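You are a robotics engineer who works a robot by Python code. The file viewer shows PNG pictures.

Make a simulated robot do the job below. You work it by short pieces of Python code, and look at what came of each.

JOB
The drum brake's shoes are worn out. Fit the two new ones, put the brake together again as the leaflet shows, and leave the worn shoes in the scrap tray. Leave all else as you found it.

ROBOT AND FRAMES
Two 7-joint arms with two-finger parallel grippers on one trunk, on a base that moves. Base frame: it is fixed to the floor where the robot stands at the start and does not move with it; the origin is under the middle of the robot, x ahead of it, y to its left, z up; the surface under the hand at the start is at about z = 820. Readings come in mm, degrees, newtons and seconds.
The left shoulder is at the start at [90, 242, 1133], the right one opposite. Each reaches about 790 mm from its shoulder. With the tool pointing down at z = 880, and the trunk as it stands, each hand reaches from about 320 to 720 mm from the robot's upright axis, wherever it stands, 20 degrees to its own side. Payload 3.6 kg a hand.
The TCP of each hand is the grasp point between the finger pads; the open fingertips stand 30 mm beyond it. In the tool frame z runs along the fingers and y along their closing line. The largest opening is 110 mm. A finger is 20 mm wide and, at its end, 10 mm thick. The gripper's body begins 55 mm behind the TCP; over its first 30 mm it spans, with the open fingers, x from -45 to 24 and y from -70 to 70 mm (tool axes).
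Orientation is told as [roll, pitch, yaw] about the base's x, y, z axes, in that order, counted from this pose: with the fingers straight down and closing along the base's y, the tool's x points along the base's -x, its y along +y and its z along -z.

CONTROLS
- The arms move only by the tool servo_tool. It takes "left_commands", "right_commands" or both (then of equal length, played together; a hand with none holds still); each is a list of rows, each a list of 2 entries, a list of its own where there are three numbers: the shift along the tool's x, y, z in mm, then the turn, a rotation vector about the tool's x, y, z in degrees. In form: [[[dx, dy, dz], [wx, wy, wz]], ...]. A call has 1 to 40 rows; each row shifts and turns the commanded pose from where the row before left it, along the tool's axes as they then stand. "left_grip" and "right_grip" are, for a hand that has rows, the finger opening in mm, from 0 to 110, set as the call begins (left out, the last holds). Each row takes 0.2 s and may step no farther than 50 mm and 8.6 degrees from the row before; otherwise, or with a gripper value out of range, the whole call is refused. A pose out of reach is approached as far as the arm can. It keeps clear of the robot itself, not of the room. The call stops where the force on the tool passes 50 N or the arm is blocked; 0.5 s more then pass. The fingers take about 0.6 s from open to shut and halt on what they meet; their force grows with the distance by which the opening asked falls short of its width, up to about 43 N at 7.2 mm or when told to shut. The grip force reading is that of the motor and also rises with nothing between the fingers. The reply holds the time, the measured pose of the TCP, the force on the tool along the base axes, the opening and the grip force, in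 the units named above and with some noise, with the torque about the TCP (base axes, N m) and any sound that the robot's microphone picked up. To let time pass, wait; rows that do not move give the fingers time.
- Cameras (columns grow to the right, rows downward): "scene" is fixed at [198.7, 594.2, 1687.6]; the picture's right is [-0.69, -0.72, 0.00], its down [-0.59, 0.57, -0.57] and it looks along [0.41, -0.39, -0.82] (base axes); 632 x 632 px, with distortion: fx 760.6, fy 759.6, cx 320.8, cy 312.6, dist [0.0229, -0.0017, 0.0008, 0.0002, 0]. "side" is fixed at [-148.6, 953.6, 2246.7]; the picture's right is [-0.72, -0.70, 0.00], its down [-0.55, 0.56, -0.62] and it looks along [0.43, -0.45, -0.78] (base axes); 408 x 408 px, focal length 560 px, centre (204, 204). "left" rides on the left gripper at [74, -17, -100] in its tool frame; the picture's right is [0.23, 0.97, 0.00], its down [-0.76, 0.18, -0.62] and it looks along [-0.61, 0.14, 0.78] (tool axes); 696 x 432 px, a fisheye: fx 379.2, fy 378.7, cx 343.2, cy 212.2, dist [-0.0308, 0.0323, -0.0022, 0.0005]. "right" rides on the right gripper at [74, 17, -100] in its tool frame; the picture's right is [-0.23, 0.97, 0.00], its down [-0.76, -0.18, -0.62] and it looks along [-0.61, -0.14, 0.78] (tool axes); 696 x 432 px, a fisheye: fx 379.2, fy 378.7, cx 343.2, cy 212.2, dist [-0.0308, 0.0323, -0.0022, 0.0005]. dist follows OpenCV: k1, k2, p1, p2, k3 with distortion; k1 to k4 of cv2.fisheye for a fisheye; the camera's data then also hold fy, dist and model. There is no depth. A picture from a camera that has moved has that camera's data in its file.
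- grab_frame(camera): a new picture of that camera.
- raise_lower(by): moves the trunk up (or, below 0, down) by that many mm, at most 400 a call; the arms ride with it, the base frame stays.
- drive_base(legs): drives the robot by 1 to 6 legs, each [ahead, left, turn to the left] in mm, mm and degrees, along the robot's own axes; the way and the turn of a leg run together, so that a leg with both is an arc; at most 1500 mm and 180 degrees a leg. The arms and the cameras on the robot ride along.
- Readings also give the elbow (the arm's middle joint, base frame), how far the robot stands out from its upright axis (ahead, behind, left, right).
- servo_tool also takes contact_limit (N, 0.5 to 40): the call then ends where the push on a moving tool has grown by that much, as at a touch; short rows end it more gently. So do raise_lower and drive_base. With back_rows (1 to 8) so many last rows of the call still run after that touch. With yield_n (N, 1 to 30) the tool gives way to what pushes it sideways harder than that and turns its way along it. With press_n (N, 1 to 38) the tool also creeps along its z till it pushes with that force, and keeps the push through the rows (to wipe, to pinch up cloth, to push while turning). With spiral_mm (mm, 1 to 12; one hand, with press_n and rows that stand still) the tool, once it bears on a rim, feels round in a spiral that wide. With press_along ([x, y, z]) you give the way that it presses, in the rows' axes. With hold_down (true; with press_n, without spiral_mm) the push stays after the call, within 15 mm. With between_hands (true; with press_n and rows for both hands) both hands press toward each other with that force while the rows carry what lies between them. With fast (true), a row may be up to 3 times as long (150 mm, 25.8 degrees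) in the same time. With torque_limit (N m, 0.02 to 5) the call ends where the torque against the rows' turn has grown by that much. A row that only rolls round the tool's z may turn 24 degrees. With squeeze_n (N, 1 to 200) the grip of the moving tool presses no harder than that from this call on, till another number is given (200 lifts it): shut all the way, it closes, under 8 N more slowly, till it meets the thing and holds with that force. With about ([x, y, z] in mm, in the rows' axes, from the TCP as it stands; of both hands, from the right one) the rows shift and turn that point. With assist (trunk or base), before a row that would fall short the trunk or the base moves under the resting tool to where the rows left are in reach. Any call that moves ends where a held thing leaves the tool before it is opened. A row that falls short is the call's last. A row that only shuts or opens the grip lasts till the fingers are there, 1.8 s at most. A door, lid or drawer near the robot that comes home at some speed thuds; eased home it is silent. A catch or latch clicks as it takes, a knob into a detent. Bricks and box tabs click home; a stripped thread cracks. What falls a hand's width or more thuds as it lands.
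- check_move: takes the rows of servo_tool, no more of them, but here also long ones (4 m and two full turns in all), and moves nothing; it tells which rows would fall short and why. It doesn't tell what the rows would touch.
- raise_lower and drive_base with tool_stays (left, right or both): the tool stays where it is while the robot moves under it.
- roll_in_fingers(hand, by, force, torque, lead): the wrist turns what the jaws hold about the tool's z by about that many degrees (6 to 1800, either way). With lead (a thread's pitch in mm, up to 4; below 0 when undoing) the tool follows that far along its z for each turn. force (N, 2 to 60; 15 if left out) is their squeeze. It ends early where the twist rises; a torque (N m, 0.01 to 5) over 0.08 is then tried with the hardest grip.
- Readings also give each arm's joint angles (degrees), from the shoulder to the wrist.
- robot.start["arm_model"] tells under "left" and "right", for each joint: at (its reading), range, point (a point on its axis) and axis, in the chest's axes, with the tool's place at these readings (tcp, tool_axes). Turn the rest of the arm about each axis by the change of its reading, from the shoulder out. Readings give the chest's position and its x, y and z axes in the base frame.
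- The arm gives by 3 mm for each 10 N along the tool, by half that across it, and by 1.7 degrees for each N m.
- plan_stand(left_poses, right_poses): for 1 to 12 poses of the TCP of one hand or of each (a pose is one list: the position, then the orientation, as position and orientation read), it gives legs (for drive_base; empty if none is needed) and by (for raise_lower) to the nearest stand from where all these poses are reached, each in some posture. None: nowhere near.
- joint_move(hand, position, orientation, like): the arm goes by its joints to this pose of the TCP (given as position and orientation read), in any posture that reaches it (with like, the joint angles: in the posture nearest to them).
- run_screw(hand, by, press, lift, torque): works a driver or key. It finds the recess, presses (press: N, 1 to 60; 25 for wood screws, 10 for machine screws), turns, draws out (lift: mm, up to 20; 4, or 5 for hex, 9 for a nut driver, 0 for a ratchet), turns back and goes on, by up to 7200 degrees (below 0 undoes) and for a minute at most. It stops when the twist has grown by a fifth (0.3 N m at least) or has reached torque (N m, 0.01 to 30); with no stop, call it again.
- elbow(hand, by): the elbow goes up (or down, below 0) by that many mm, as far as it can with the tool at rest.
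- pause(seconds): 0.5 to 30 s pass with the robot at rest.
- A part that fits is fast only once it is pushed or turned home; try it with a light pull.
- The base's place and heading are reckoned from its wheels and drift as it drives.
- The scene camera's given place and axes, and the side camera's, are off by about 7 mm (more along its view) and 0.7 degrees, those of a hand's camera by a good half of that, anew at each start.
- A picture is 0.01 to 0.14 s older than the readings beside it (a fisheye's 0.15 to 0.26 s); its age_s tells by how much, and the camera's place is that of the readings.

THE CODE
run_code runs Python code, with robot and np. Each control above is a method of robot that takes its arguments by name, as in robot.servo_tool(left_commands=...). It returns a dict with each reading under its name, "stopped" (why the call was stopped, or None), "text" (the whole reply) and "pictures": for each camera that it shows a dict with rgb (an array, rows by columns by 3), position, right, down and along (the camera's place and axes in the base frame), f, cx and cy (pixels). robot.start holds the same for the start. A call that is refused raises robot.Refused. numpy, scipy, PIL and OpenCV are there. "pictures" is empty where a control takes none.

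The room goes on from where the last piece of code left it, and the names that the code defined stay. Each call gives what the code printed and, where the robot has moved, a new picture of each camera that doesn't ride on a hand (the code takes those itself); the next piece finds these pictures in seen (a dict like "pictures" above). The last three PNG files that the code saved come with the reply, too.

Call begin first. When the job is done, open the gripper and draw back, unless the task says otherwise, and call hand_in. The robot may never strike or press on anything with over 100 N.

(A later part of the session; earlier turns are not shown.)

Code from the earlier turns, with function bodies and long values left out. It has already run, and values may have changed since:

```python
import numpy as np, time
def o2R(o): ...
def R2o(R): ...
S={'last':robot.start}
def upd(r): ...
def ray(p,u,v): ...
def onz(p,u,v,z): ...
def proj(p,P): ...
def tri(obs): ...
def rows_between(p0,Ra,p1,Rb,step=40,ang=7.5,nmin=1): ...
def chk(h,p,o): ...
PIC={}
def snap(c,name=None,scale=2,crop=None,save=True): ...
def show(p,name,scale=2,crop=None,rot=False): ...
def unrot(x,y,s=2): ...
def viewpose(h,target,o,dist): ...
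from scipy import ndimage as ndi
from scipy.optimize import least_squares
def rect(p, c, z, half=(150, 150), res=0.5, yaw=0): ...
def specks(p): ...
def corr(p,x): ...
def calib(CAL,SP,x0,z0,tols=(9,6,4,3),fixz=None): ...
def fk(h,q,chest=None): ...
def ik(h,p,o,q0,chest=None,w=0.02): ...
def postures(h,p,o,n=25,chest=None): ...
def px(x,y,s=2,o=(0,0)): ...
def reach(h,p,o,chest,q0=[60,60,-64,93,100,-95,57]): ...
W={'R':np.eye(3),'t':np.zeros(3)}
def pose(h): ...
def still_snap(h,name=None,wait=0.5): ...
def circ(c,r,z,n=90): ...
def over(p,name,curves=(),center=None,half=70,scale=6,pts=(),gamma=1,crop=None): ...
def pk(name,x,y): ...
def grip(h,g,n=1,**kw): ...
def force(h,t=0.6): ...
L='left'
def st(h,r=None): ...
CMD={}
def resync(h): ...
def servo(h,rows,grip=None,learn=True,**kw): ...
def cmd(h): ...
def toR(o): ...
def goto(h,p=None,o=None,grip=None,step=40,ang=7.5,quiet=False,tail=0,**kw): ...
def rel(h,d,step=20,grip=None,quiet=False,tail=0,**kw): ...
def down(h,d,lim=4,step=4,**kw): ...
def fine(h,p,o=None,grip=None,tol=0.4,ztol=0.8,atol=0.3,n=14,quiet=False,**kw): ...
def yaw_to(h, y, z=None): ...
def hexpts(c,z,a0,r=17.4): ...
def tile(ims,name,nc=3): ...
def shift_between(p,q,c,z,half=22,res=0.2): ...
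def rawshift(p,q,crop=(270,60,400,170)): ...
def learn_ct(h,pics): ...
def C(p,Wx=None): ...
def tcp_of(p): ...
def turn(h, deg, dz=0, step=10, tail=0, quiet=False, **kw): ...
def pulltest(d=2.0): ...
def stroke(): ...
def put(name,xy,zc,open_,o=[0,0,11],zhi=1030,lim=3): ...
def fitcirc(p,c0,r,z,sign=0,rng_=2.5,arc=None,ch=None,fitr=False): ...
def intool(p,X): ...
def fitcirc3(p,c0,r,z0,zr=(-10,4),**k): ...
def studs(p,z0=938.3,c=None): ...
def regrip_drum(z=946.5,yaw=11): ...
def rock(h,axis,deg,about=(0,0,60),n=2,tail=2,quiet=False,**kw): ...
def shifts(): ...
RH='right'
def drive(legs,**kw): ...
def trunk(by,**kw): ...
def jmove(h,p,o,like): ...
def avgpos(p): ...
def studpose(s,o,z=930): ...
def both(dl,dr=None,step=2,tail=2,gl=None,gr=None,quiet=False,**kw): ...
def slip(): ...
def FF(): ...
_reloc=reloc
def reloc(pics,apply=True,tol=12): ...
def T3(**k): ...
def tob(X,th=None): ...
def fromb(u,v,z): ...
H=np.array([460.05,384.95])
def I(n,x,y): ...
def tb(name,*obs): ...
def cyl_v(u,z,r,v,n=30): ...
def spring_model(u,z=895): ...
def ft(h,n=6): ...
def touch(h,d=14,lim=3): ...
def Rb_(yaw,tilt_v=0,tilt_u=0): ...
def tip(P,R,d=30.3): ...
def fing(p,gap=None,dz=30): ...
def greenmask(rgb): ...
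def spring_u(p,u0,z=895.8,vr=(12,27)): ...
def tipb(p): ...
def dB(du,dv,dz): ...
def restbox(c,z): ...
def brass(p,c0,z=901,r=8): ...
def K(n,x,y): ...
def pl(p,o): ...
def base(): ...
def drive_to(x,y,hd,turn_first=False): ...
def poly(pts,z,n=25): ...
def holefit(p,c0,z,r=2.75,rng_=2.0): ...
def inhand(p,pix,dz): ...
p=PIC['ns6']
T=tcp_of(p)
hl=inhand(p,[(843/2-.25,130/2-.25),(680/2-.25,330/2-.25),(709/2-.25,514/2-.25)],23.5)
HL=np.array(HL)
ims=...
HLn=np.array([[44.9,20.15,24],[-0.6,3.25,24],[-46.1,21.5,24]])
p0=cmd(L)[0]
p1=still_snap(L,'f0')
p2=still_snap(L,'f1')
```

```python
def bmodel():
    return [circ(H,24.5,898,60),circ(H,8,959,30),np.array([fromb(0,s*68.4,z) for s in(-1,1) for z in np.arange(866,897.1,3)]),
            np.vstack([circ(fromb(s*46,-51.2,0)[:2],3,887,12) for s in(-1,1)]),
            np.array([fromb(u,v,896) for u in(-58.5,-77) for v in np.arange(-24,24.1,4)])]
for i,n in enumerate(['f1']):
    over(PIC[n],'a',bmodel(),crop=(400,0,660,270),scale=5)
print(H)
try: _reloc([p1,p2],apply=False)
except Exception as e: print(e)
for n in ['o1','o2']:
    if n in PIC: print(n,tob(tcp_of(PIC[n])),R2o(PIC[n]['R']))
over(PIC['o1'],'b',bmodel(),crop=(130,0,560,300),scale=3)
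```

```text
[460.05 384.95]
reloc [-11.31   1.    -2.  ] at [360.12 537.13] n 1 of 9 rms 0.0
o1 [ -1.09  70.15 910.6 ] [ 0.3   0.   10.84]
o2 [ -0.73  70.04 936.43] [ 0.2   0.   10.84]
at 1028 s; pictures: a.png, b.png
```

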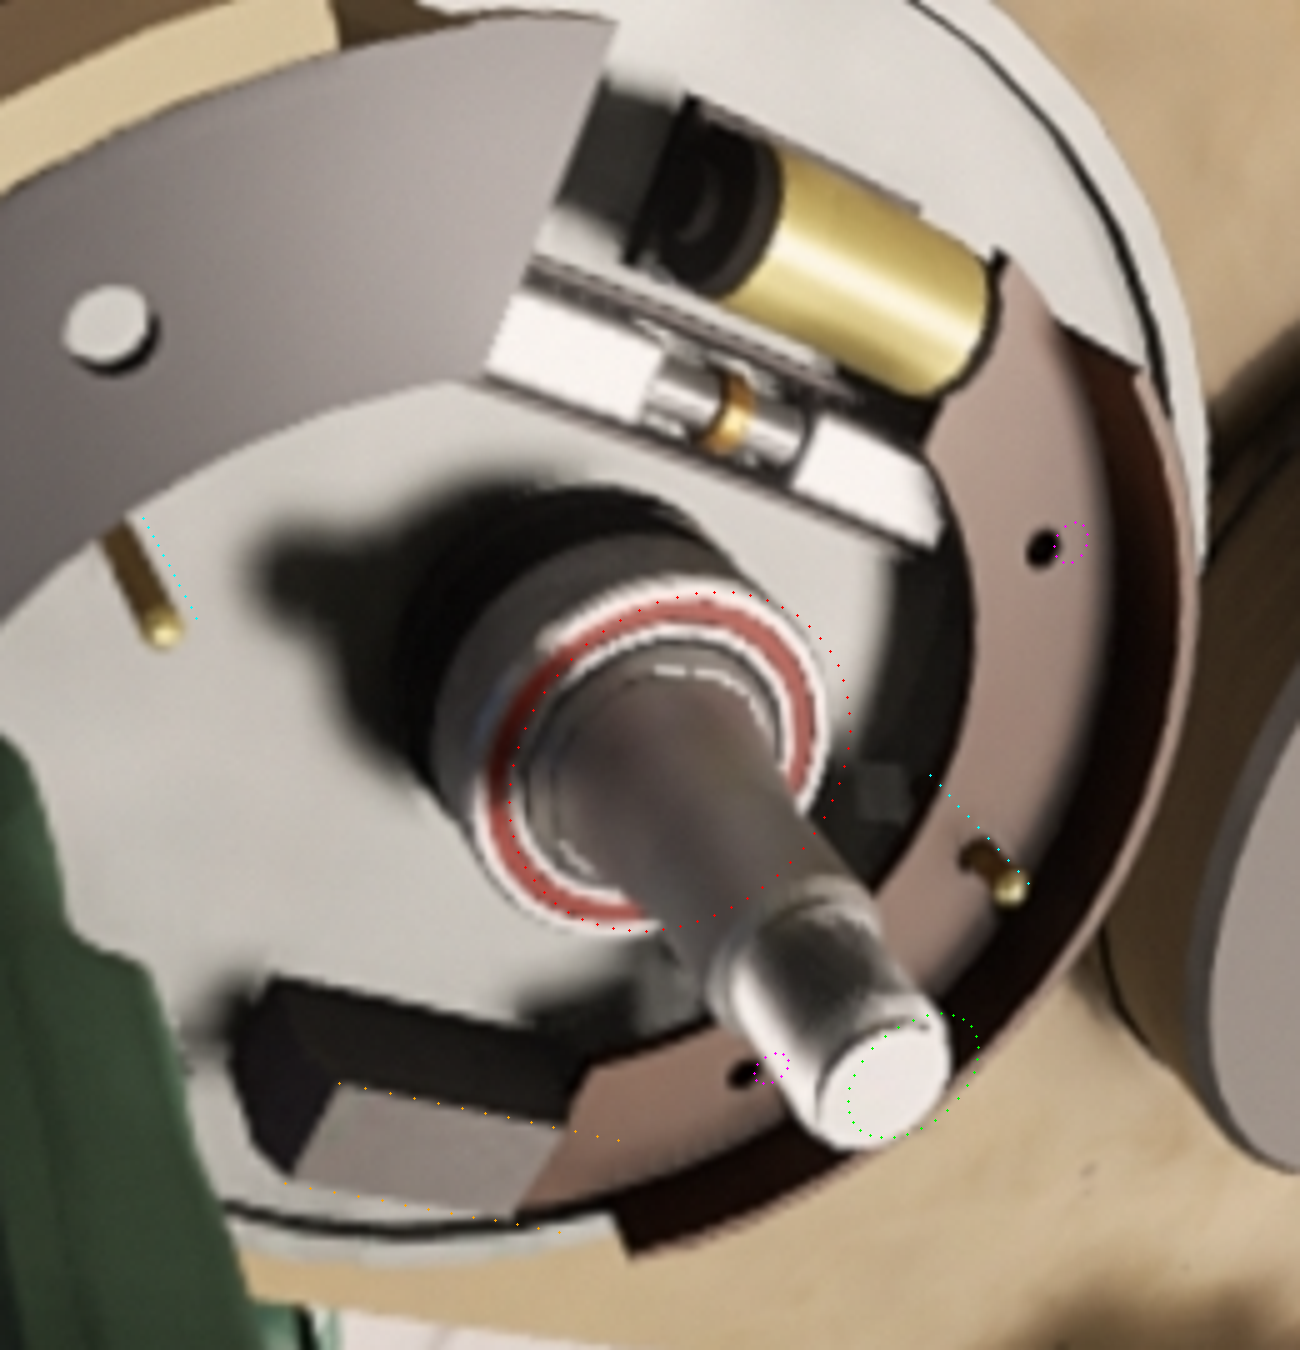

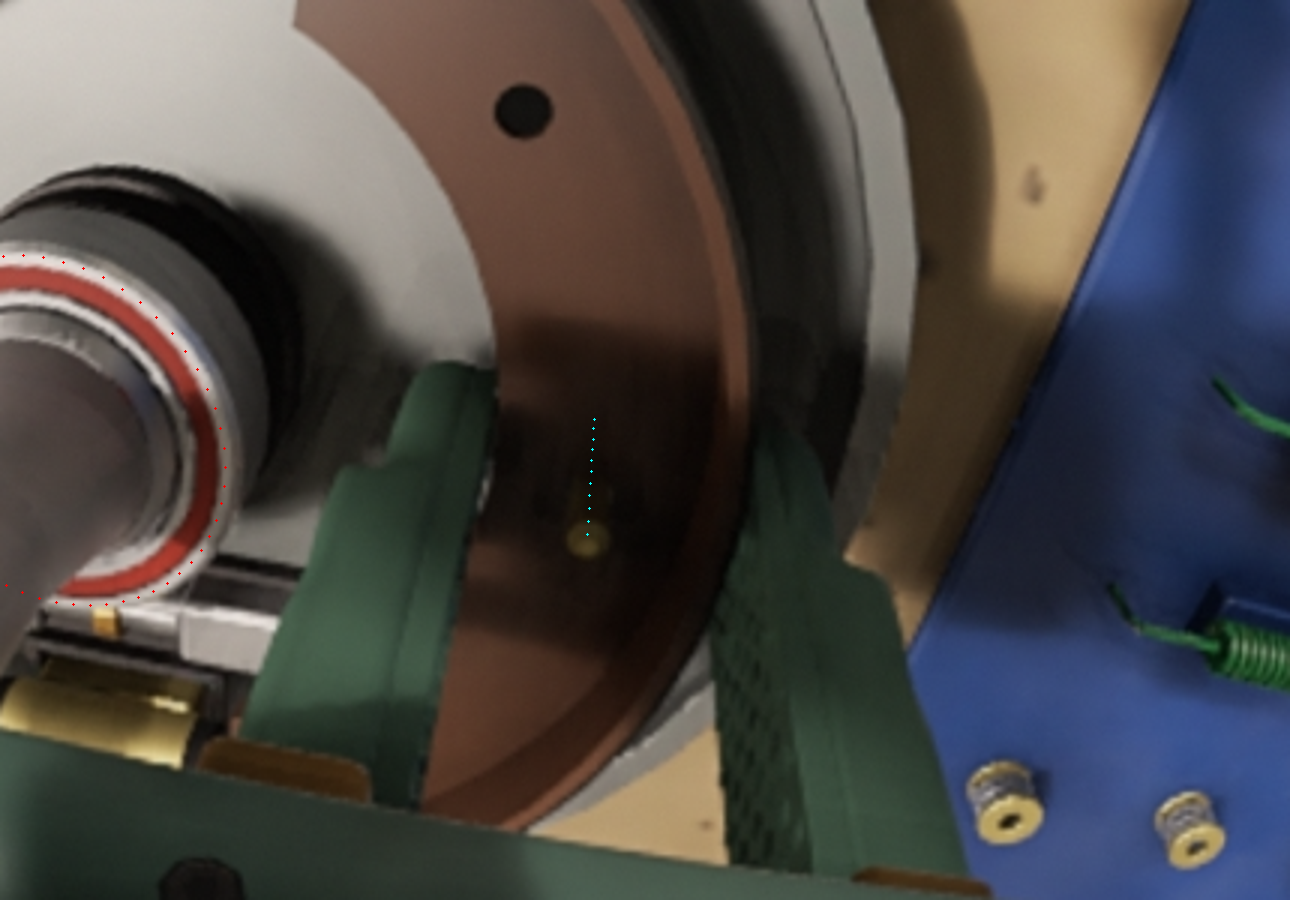

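```python
def redring(p,z=898,c0=None):
    q=C(p); a=q['rgb'].astype(float); c0=np.array(H if c0 is None else c0)
    red=ndi.gaussian_filter((a[...,0]-(a[...,1]+a[...,2])/2)/(a.sum(2)/3+25),0.5)
    pts=[]; rs=np.arange(12,30,0.1)
    for it in range(2):
        pts=[]
        for an in np.radians(np.arange(0,360,4)):
            u=np.array([np.cos(an),np.sin(an)]); uv=proj(q,np.c_[c0[:2]+rs[:,None]*u,np.full(len(rs),z)])
            if uv.min()<2 or uv[:,0].max()>693 or uv[:,1].max()>429: continue
            s=ndi.map_coordinates(red,[uv[:,1],uv[:,0]],order=1); i=s.argmax()
            if s[i]<0.42: continue
            m=(s>0.55*s[i]); lab,_=ndi.label(m); m=lab==lab[i]
            if m[0] or m[-1] or not 1.5<m.sum()*0.1<5.5: continue
            pts.append(c0[:2]+u*np.sum(rs[m]*s[m])/s[m].sum())
        pts=np.array(pts)
        s=least_squares(lambda w:np.linalg.norm(pts-w[:2],axis=1)-w[2],[*c0[:2],21],loss='soft_l1',f_scale=0.15); c0=s.x
    return s.x,len(pts),np.median(np.abs(s.fun)).round(2)
for n in ['o0','o1','o2','h2','h6','h7','sp4','sp8','f0','f1']:
    try:
        x,m,e=redring(PIC[n]); print(n,tob([*x[:2],0])[:2],x[2].round(2),m,e,'tcp',tob(tcp_of(PIC[n])).round(0),R2o(PIC[n]['R']).round(0))
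    except Exception as e: print(n,'fail',e)
def K5(x,y,o=(400,0),s=5): return ((x+.5)/s-.5+o[0],(y+.5)/s-.5+o[1])
q=C(p2)
for nm,xy,z in [('pinL',(163,627),897.5),('pinR',(1010,888),897.5),('sp',(884,1085),959),('hRf',(1043,549),887),('hRn',(742,1075),887)]:
    print(nm,tob(onz(q,*K5(*xy),z)))
```

```text
o0 [-0.15  0.3 ] 21.66 72 0.04 tcp [ -2.  69. 940.] [ 0.  0. 11.]
o1 [-0.19  0.47] 21.68 70 0.05 tcp [ -1.  70. 911.] [ 0.  0. 11.]
o2 [-1.12  0.6 ] 21.59 71 0.04 tcp [ -1.  70. 936.] [ 0.  0. 11.]
h2 [-0.67  0.65] 21.78 26 0.11 tcp [  0.  64. 923.] [ -0.   0. -79.]
h6 [-0.6   1.17] 21.88 17 0.07 tcp [ -1. -65. 920.] [ -0.  -0. -79.]
h7 [1.14 4.27] 24.54 15 0.06 tcp [  1. -63. 937.] [ -0.   0. -79.]
sp4 [-0.11  2.15] 21.5 50 0.05 tcp [ 42.   0. 925.] [  6.   0. -79.]
sp8 [-0.65  1.  ] 21.7 56 0.05 tcp [-42.   1. 924.] [ -7.  -0. -79.]
f0 [-0.04  3.81] 21.6 58 0.13 tcp [  -1.  125. 1039.] [  -0.   -0. -170.]
f1 [-1.02  4.48] 21.68 70 0.08 tcp [ -0. 128. 987.] [  -0.   -0. -170.]
pinL [ -1.47  72.38 897.5 ]
pinR [ -1.11 -63.81 897.5 ]
sp [ -1.76   3.3  959.  ]
hRf [ 43.45 -46.88 887.  ]
hRn [-48.32 -46.51 887.  ]
at 1028 s; pictures: none, as the robot has not moved
```

```python
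def shiftW(d,pics=()):
    d=np.array([d[0],d[1],0.]); W['t']=W['t']+d
    for h in CMD: CMD[h]['p']=CMD[h]['p']+d
    for p in pics: p['tcp']=p['tcp']+d; p['W']=(W['R'].copy(),W['t'].copy())
shiftW(-dB(-0.7,4.1,0),[p1,p2]); print(tob([*redring(p2)[0][:2],0]))
def relb(p):
    # TCP in the brake frame, measured against the red ring
    x,m,e=redring(p); d=tob([*x[:2],0]); d[2]=0; return tob(tcp_of(p))-d,d,m
def shoe_b(p,HLx):
    t,d,m=relb(p); return np.array([tob(tcp_of(p)+p['R']@l)-d for l in HLx]),d,m
goto(L,fromb(0.6,71.4,985),[0,0,-169.85],step=15,quiet=True)
goto(L,fromb(0.6,71.4,950),step=10,tail=1)
p=still_snap(L,'f2'); print(shoe_b(p,HLn)); show(p,'a'); print(S['last']['left_joint angles'])
```

```text
[-0.32  0.37  0.  ]
l t1030 pos [445.8 454.1 949.2] ori [  -0.1   -0.2 -169.9] F [ 0.2 -0.5 -3.2] T [0.01, 0.0, 0.0] gap 33.1 gf 42.9  
(array([[ 43.31,  49.77, 925.67],
       [ -1.92,  67.35, 925.86],
       [-47.69,  49.79, 925.99]]), array([0.54, 0.83, 0.  ]), 71)
[59.3, 51.2, -50.6, 103.0, 115.0, -128.2, -83.0]
at 1031 s; pictures: scene, side, a.png
```

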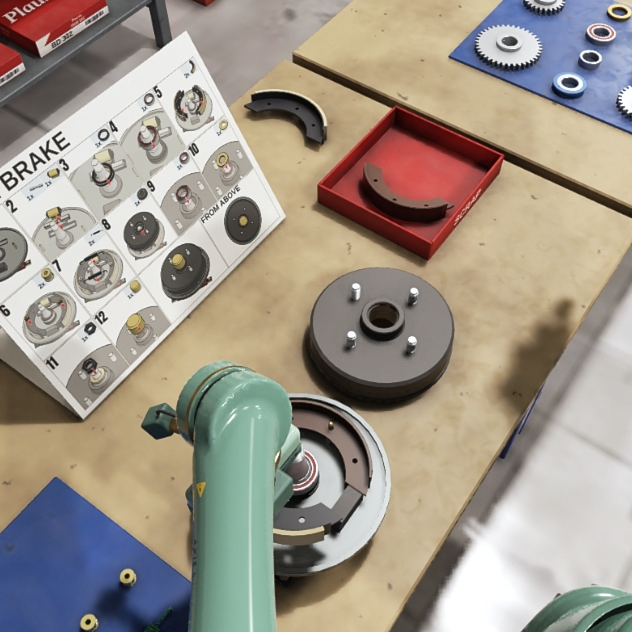

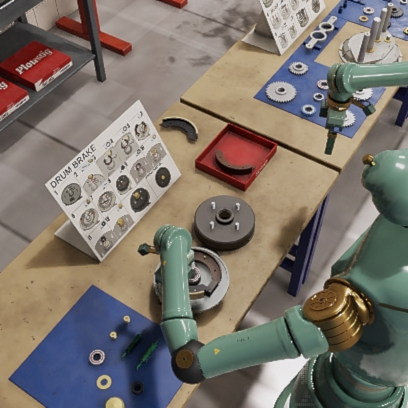

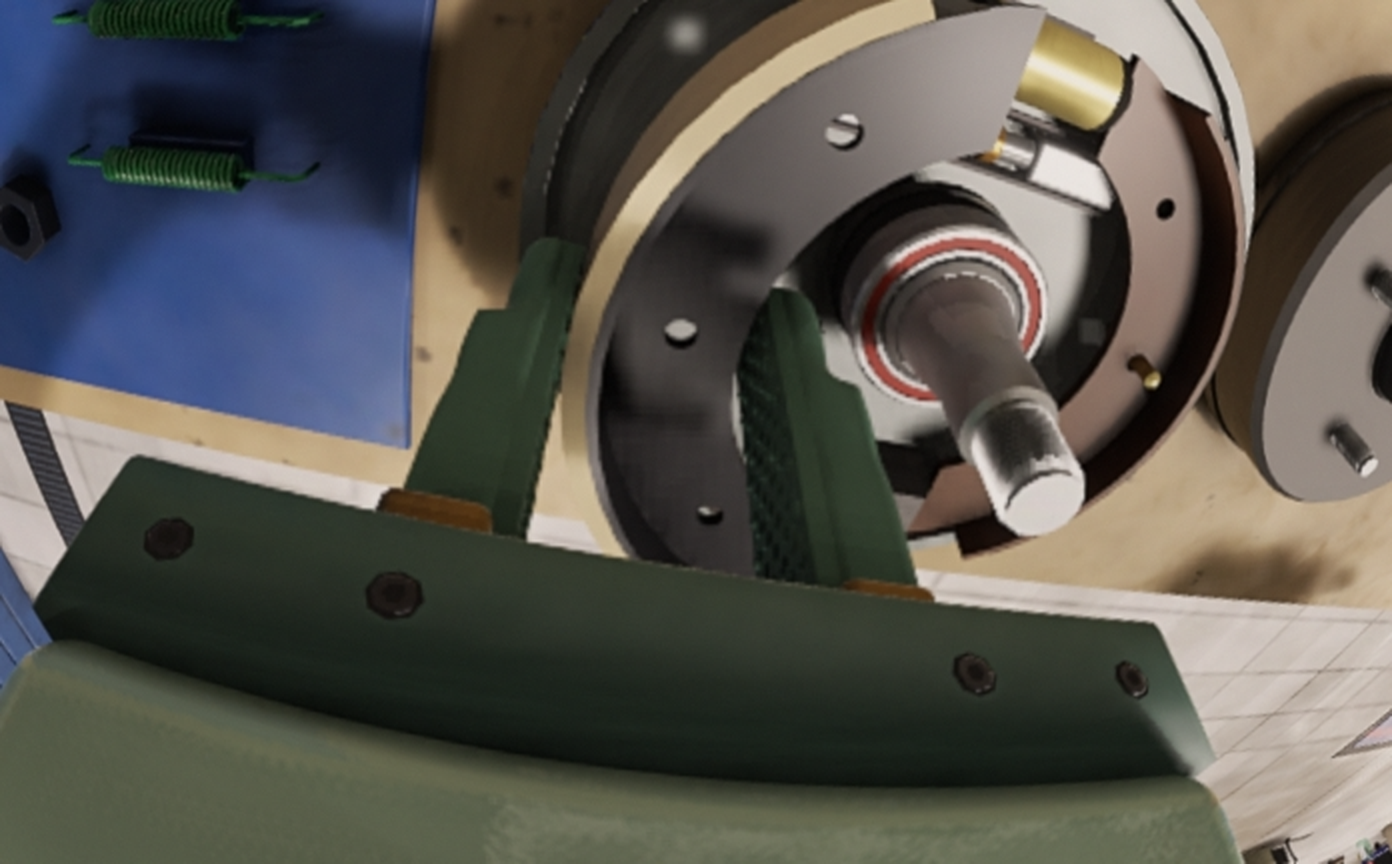

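```python
rel(L,dB(1.7,0.8,0),learn=False,quiet=True)
r=down(L,20,3,4,learn=False)
p=still_snap(L,'f3'); print(shoe_b(p,HLn)); over(p,'a',crop=(250,0,650,300),scale=3)
```

```text
l t1033 pos [449.1 455.9 928.5] ori [   0.    -0.2 -169.9] F [ 0.9 -0.3 -2.1] T [0.02, 0.02, 0.01] gap 33.1 gf 43.2  
(array([[ 46.04,  52.  , 904.67],
       [  0.8 ,  69.58, 904.86],
       [-44.97,  52.02, 904.99]]), array([0.67, 0.37, 0.  ]), 70)
at 1033 s; pictures: scene, side, a.png
```

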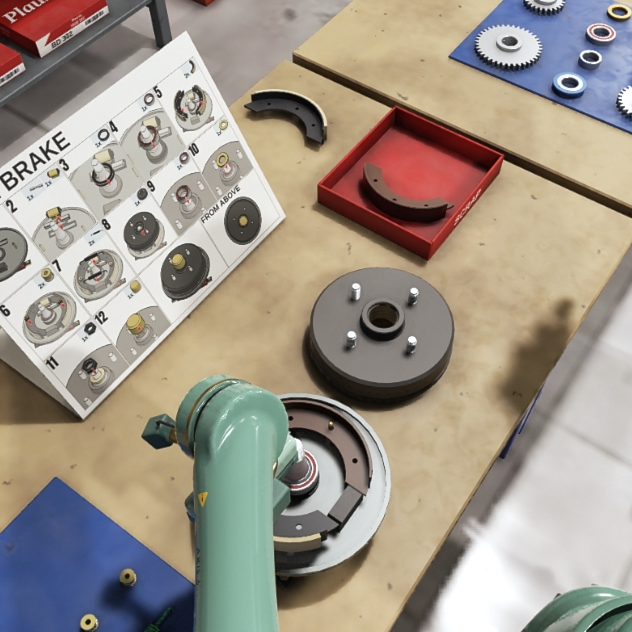

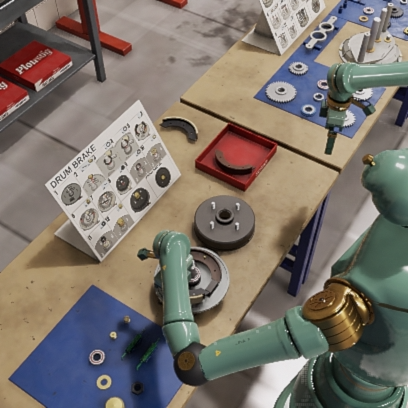

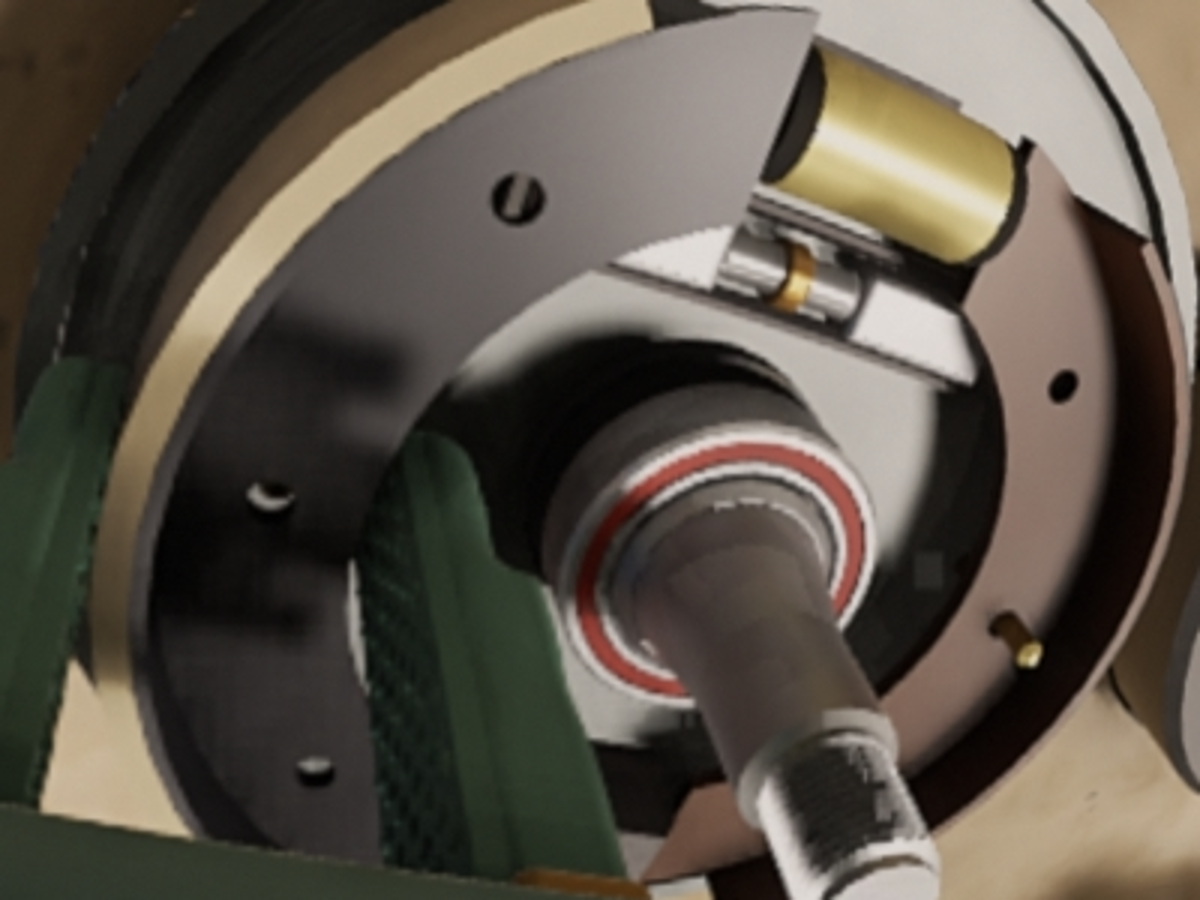

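```python
def trim(HLx,tgt,tol=0.45,n=6,name='x'):
    for i in range(n):
        p=still_snap(L,name); b,d,m=shoe_b(p,HLx); e=np.array(tgt)-b[1][:2]
        print('hole',b[1],'chord',np.degrees(np.arctan2(b[0,1]-b[2,1],b[0,0]-b[2,0])).round(2),m)
        if np.linalg.norm(e)<tol: break
        rel(L,dB(*(0.8*e),0),learn=False,quiet=True,tail=1)
    return p
p=trim(HLn,(0,68.3),name='f4')
over(p,'a',center=tcp_of(p)+p['R']@HLn[1],half=25,scale=12,gamma=0.5,curves=[circ(fromb(0,68.3,0)[:2],2.2,898,20)])
r=down(L,9,2.5,1.5,learn=False); force(L)
p=still_snap(L,'f5'); print(shoe_b(p,HLn))
over(p,'b',crop=(250,0,650,300),scale=3,gamma=0.6)
```

```text
hole [  0.78  69.7  904.91] chord -0.01 70
hole [  0.02  68.88 906.01] chord -0.01 71
hole [ -0.14  67.65 905.01] chord -0.01 71
hole [ -0.17  67.68 905.01] chord -0.01 71
hole [ -0.53  68.26 904.31] chord -0.01 71
hole [  0.72  69.14 905.71] chord -0.01 70
l t1042 pos [448.8 455.2 919.6] ori [  -0.1   -0.3 -169.9] F [-1.3  0.3 -1.8] T [0.04, 0.03, 0.0] gap 33.1 gf 42.3 STOP: stopped in row 6 (left hand): the force on the tool changed by as much as was asked; the c 
l t1042 pos [448.8 455.2 919.7] ori [  -0.1   -0.3 -169.9] Fm [-1.2  0.1 -3.2] T [0.0, -0.02, 0.01] gap 33.1 gf 42.6  
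(array([[ 44.94,  49.99, 896.56],
       [ -0.3 ,  67.57, 896.83],
       [-46.06,  50.01, 897.03]]), array([ 0.9 , -0.28,  0.  ]), 70)
at 1043 s; pictures: scene, side, a.png, b.png
```

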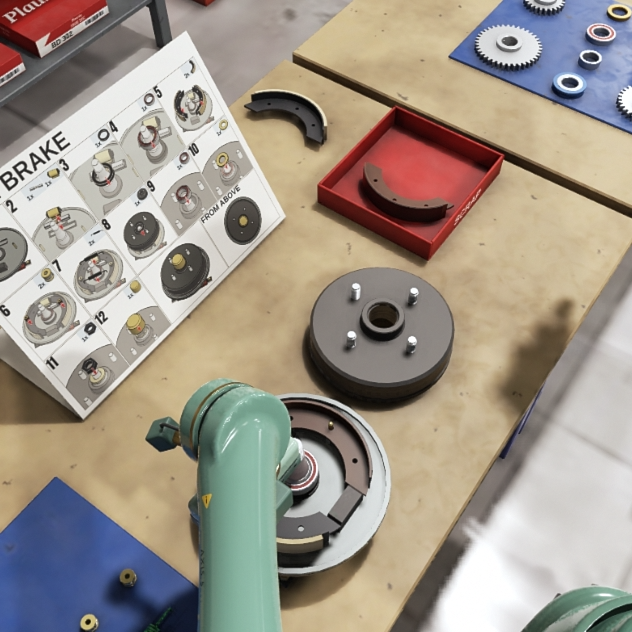

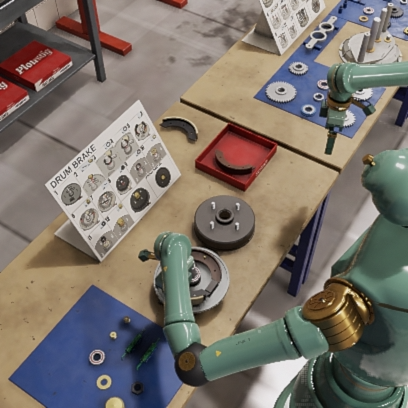

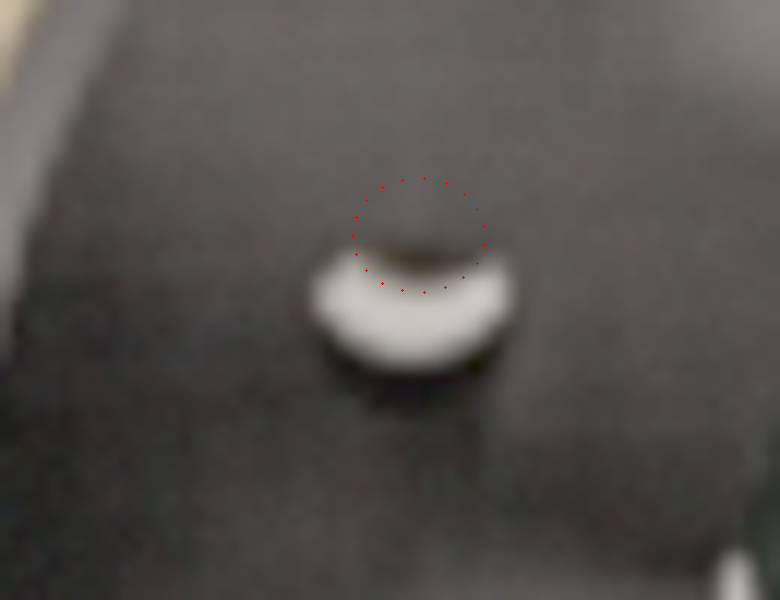

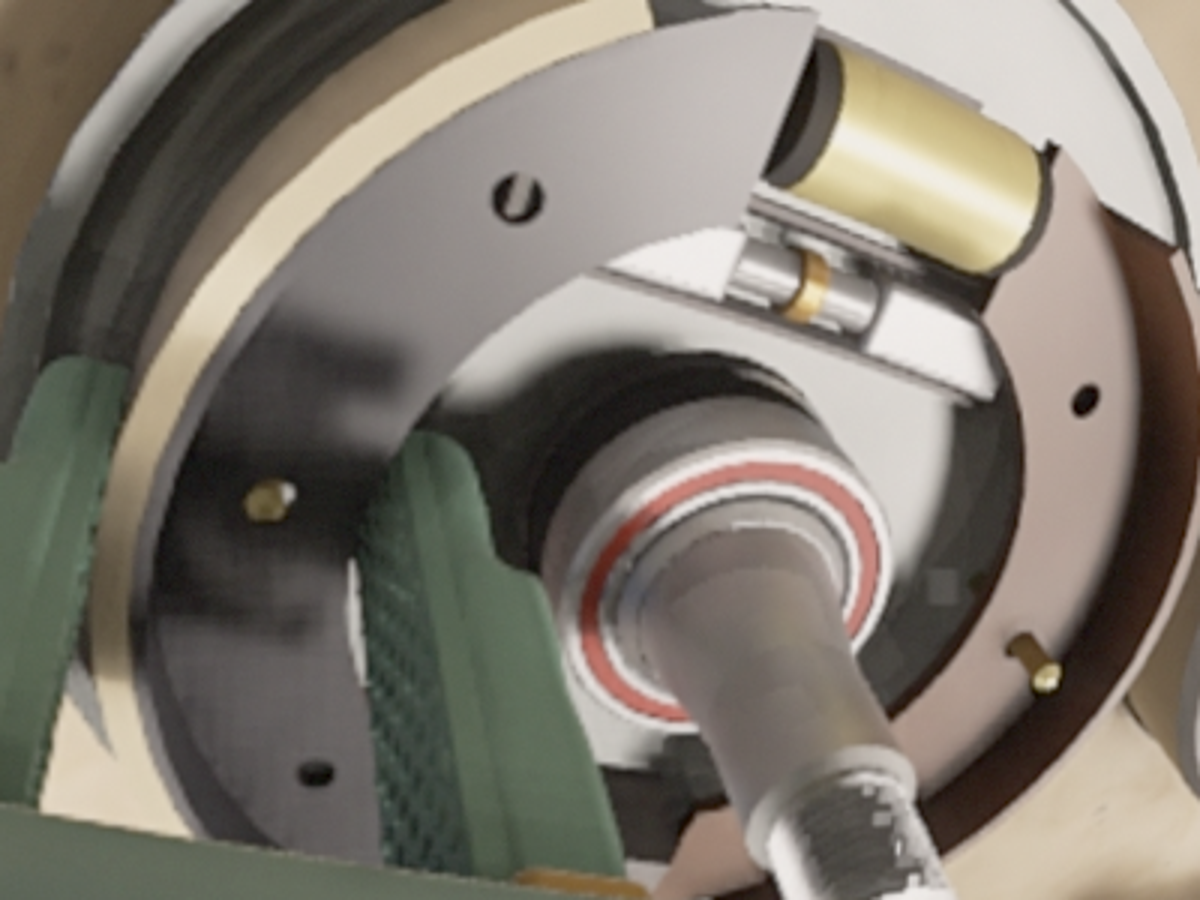

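```python
rel(L,dB(-0.3,0.5,0),learn=False,quiet=True)
r=down(L,13,5,1.5,learn=False); force(L)
p=still_snap(L,'f6'); print(shoe_b(p,HLn))
over(p,'b',crop=(250,0,650,300),scale=3,gamma=0.6)
```

```text
l t1046 pos [448.3 455.6 910.1] ori [   0.    -0.1 -169.9] F [-0.2 -0.5 -2.3] T [0.01, -0.1, 0.03] gap 33.1 gf 42.9 STOP: stopped in row 9 (left hand): the force on the tool changed by as much as was asked; the c 
l t1046 pos [448.3 455.5 910.1] ori [   0.    -0.1 -169.9] Fm [-0.1 -0.1 -1.4] T [-0.01, -0.1, 0.0] gap 33.1 gf 42.5  
(array([[ 44.49,  50.48, 886.79],
       [ -0.75,  68.07, 886.87],
       [-46.52,  50.5 , 886.95]]), array([1.01, 0.39, 0.  ]), 69)
at 1047 s; pictures: scene, side, b.png
```

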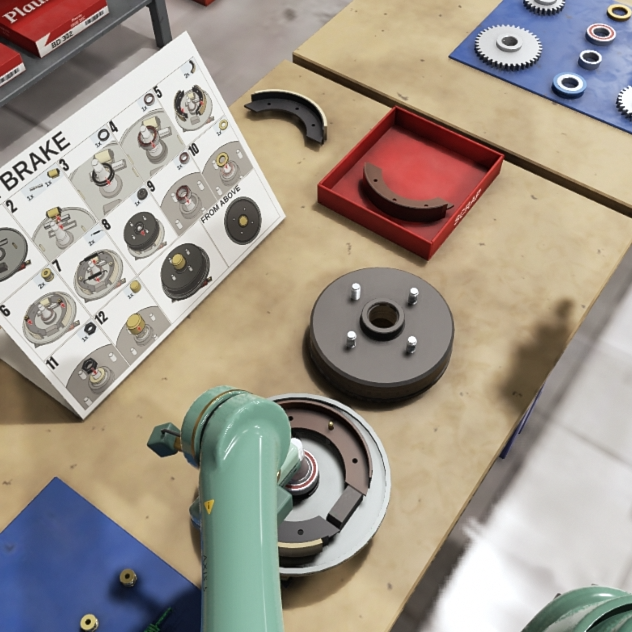

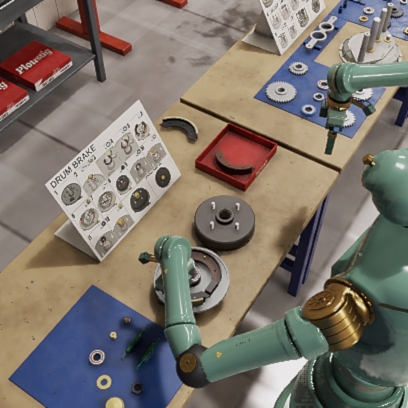

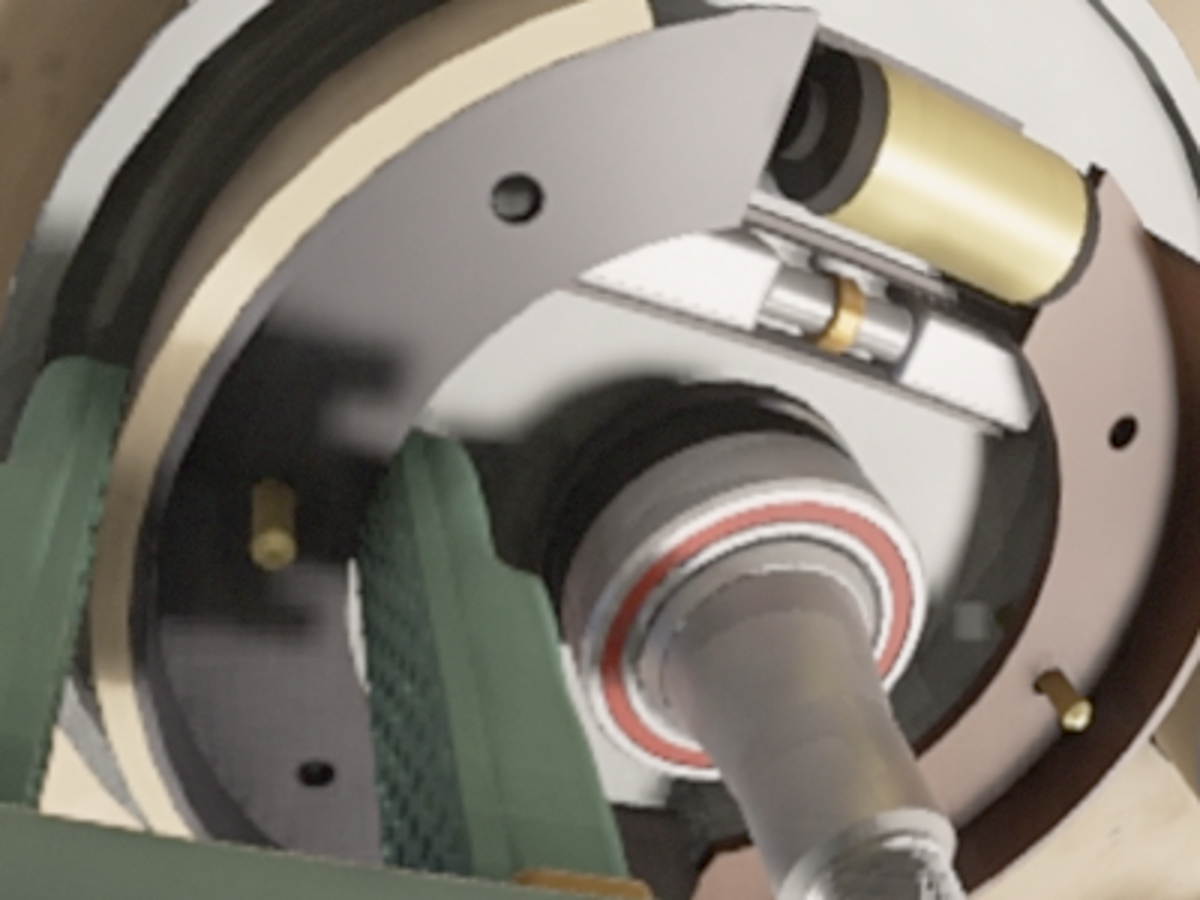

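```python
rel(L,[0,0,-0.8],learn=False,quiet=True,tail=1); force(L)
grip(L,43,n=3)
p=still_snap(L,'f7'); 
rel(L,[0,0,30],step=6,learn=False,quiet=True,contact_limit=4)
p=still_snap(L,'f8'); print(relb(p))
def webholes(p,side,z=887):
    t,d,m=relb(p); out=[]
    for s in (1,-1):
        c,sc=fitcirc(p,fromb(s*45.7+d[0],side*50.7+d[1],0)[:2],3.0,z,sign=1,rng_=2); out.append(tob([*c,z])-d)
    return np.array(out)
print(webholes(p,1),webholes(p,-1))
over(p,'b',crop=(250,0,650,300),scale=3,gamma=0.7)
rel(L,[0,0,90],quiet=True)
```

```text
l t1048 pos [448.2 455.8 910. ] ori [   0.2    0.1 -170. ] Fm [ 0.4 -1.2  0.7] T [-0.21, 0.26, -0.06] gap 33.1 gf 43.0  
l t1050 pos [448.  455.8 910.1] ori [   0.2    0.1 -170. ] Fm [-0.2 -0.2 -0.2] T [-0.01, 0.0, 0.0] gap 43.2 gf 0.1  
(array([ -0.36,  71.42, 941.37]), array([0.52, 1.07, 0.  ]), 71)
[[ 45.3   50.65 887.  ]
 [-45.96  50.87 887.  ]] [[ 44.38 -51.07 887.  ]
 [-45.93 -48.38 887.  ]]
at 1054 s; pictures: scene, side, b.png
```

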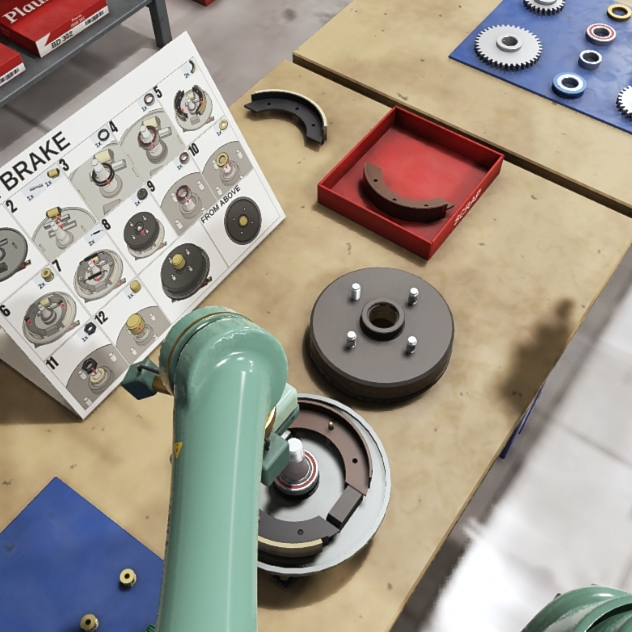

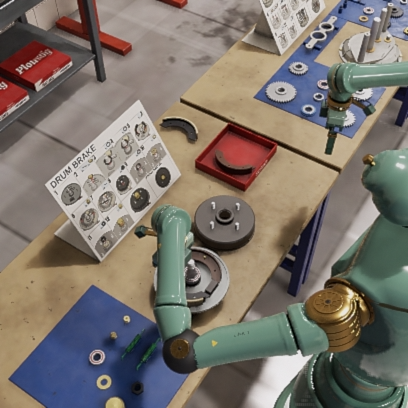

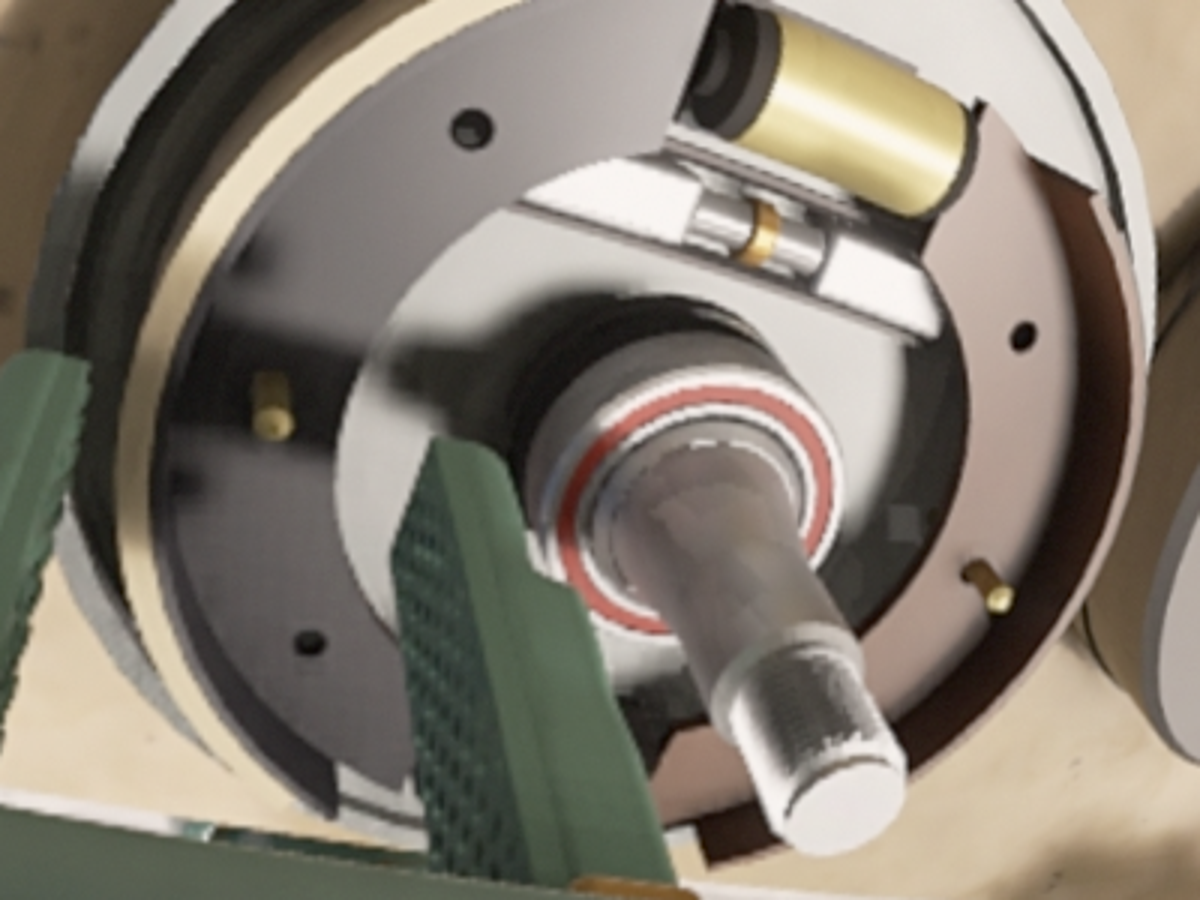

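```python
goto(L,fromb(0,30,1040),[0,0,-79],grip=42,quiet=True)
goto(L,fromb(-0.5,-70.3,1030),[0,0,11],quiet=True)
goto(L,fromb(-0.5,-70.3,945),step=20,tail=1)
p=still_snap(L,'g0'); print(relb(p)); print(webholes(p,1),webholes(p,-1)); show(p,'a'); print(S['last']['left_joint angles'])
```

```text
l t1061 pos [471.7 314.9 945.3] ori [-0.1 -0.2 10.6] F [-0.3  0.6  0.5] T [0.0, 0.0, -0.02] gap 41.7 gf 0.1  
(array([  0.3 , -69.59, 944.86]), array([-2.07, -1.41,  0.  ]), 71)
[[ 45.5   53.08 887.  ]
 [-44.81  52.35 887.  ]] [[ 45.44 -49.4  887.  ]
 [-45.65 -49.52 887.  ]]
[92.7, 35.7, -95.4, 96.2, 115.1, -98.6, 101.4]
at 1062 s; pictures: scene, side, a.png
```

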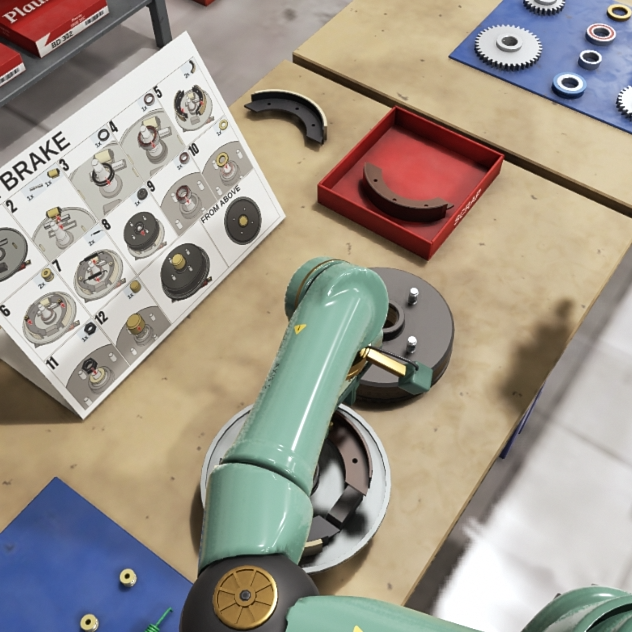

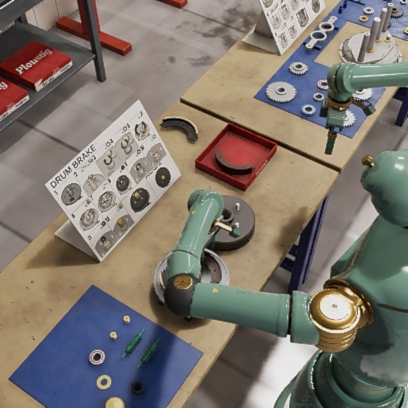

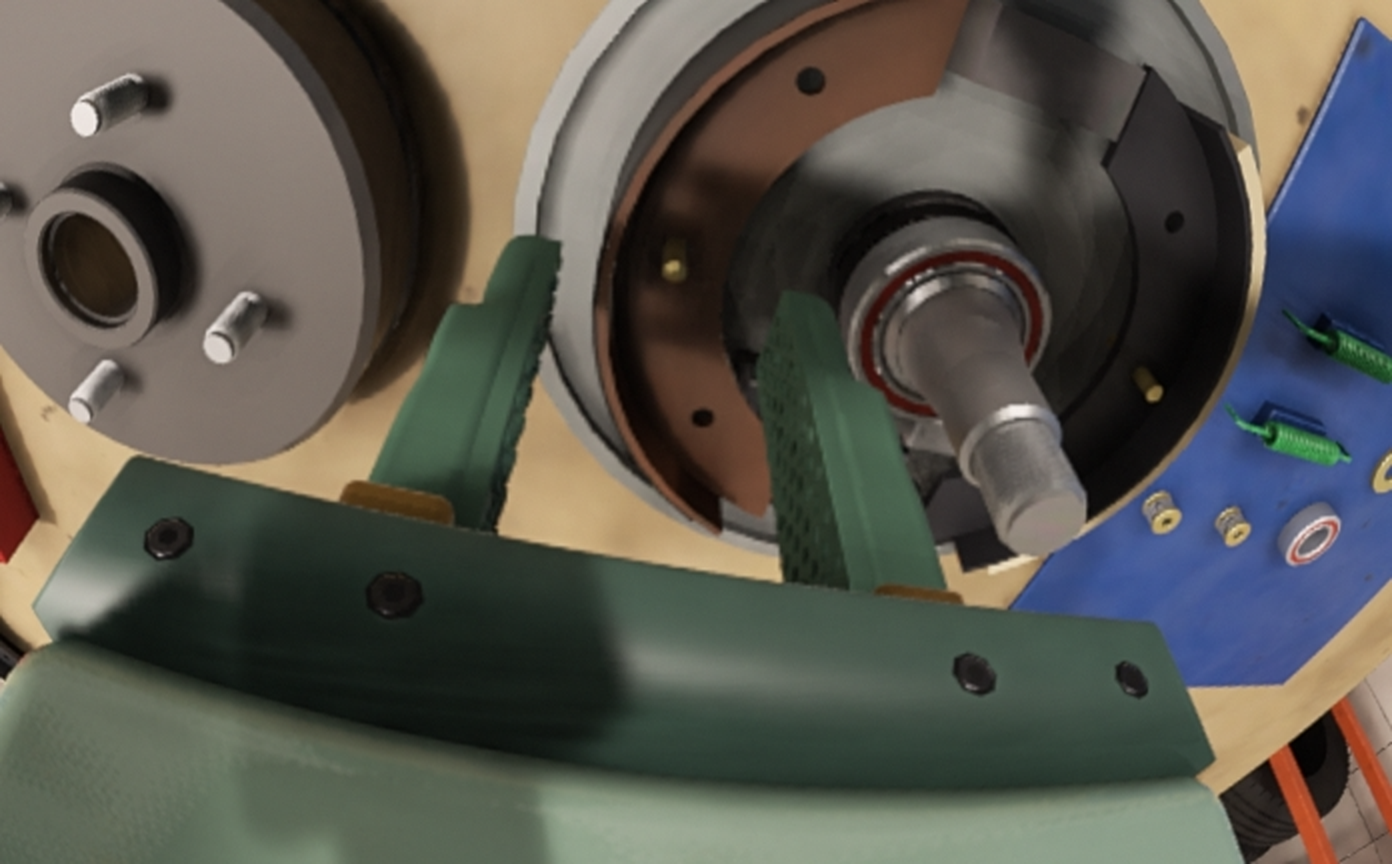

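```python
q=C(p)
print(tob(onz(q,675/2-.25,268/2-.25,897.5)),tob(onz(q,1153/2-.25,392/2-.25,897.5)),tob(onz(q,1046/2-.25,522/2-.25,959)))
x,m,e=redring(p); print(x,m,e)
over(p,'a',[circ(x[:2],x[2],898,60),circ(H,21.65,898,60)],center=[*H,898],half=70,scale=8,gamma=0.7)
for n in ['f8','f6','o1','g0']:
    print(n,[ (z,redring(PIC[n],z)[0][2].round(2),redring(PIC[n],z)[2], tob([*redring(PIC[n],z)[0][:2],0])[:2].round(1).tolist()) for z in (894,896,898,900)])
```

```text
[ -2.63 -68.88 897.5 ] [ -2.75  65.96 897.5 ] [ -2.49  -1.33 959.  ]
[458.28 383.17  21.62] 71 0.05
f8 [(894, np.float64(22.27), np.float64(0.07), [-1.5, -1.3]), (896, np.float64(21.96), np.float64(0.07), [-0.5, -0.1]), (898, np.float64(21.66), np.float64(0.07), [0.5, 1.1]), (900, np.float64(21.35), np.float64(0.06), [1.5, 2.3])]
f6 [(894, np.float64(22.33), np.float64(0.07), [-1.6, -2.6]), (896, np.float64(21.94), np.float64(0.07), [-0.3, -1.1]), (898, np.float64(21.55), np.float64(0.05), [1.0, 0.4]), (900, np.float64(21.16), np.float64(0.06), [2.3, 1.9])]
o1 [(894, np.float64(22.45), np.float64(0.05), [2.4, -1.5]), (896, np.float64(22.06), np.float64(0.04), [1.1, -0.5]), (898, np.float64(21.68), np.float64(0.05), [-0.2, 0.5]), (900, np.float64(21.28), np.float64(0.06), [-1.5, 1.5])]
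g0 [(894, np.float64(22.22), np.float64(0.05), [-0.1, 0.9]), (896, np.float64(21.92), np.float64(0.04), [-1.1, -0.3]), (898, np.float64(21.62), np.float64(0.05), [-2.1, -1.4]), (900, np.float64(21.33), np.float64(0.04), [-3.1, -2.5])]
at 1062 s; pictures: a.png
```

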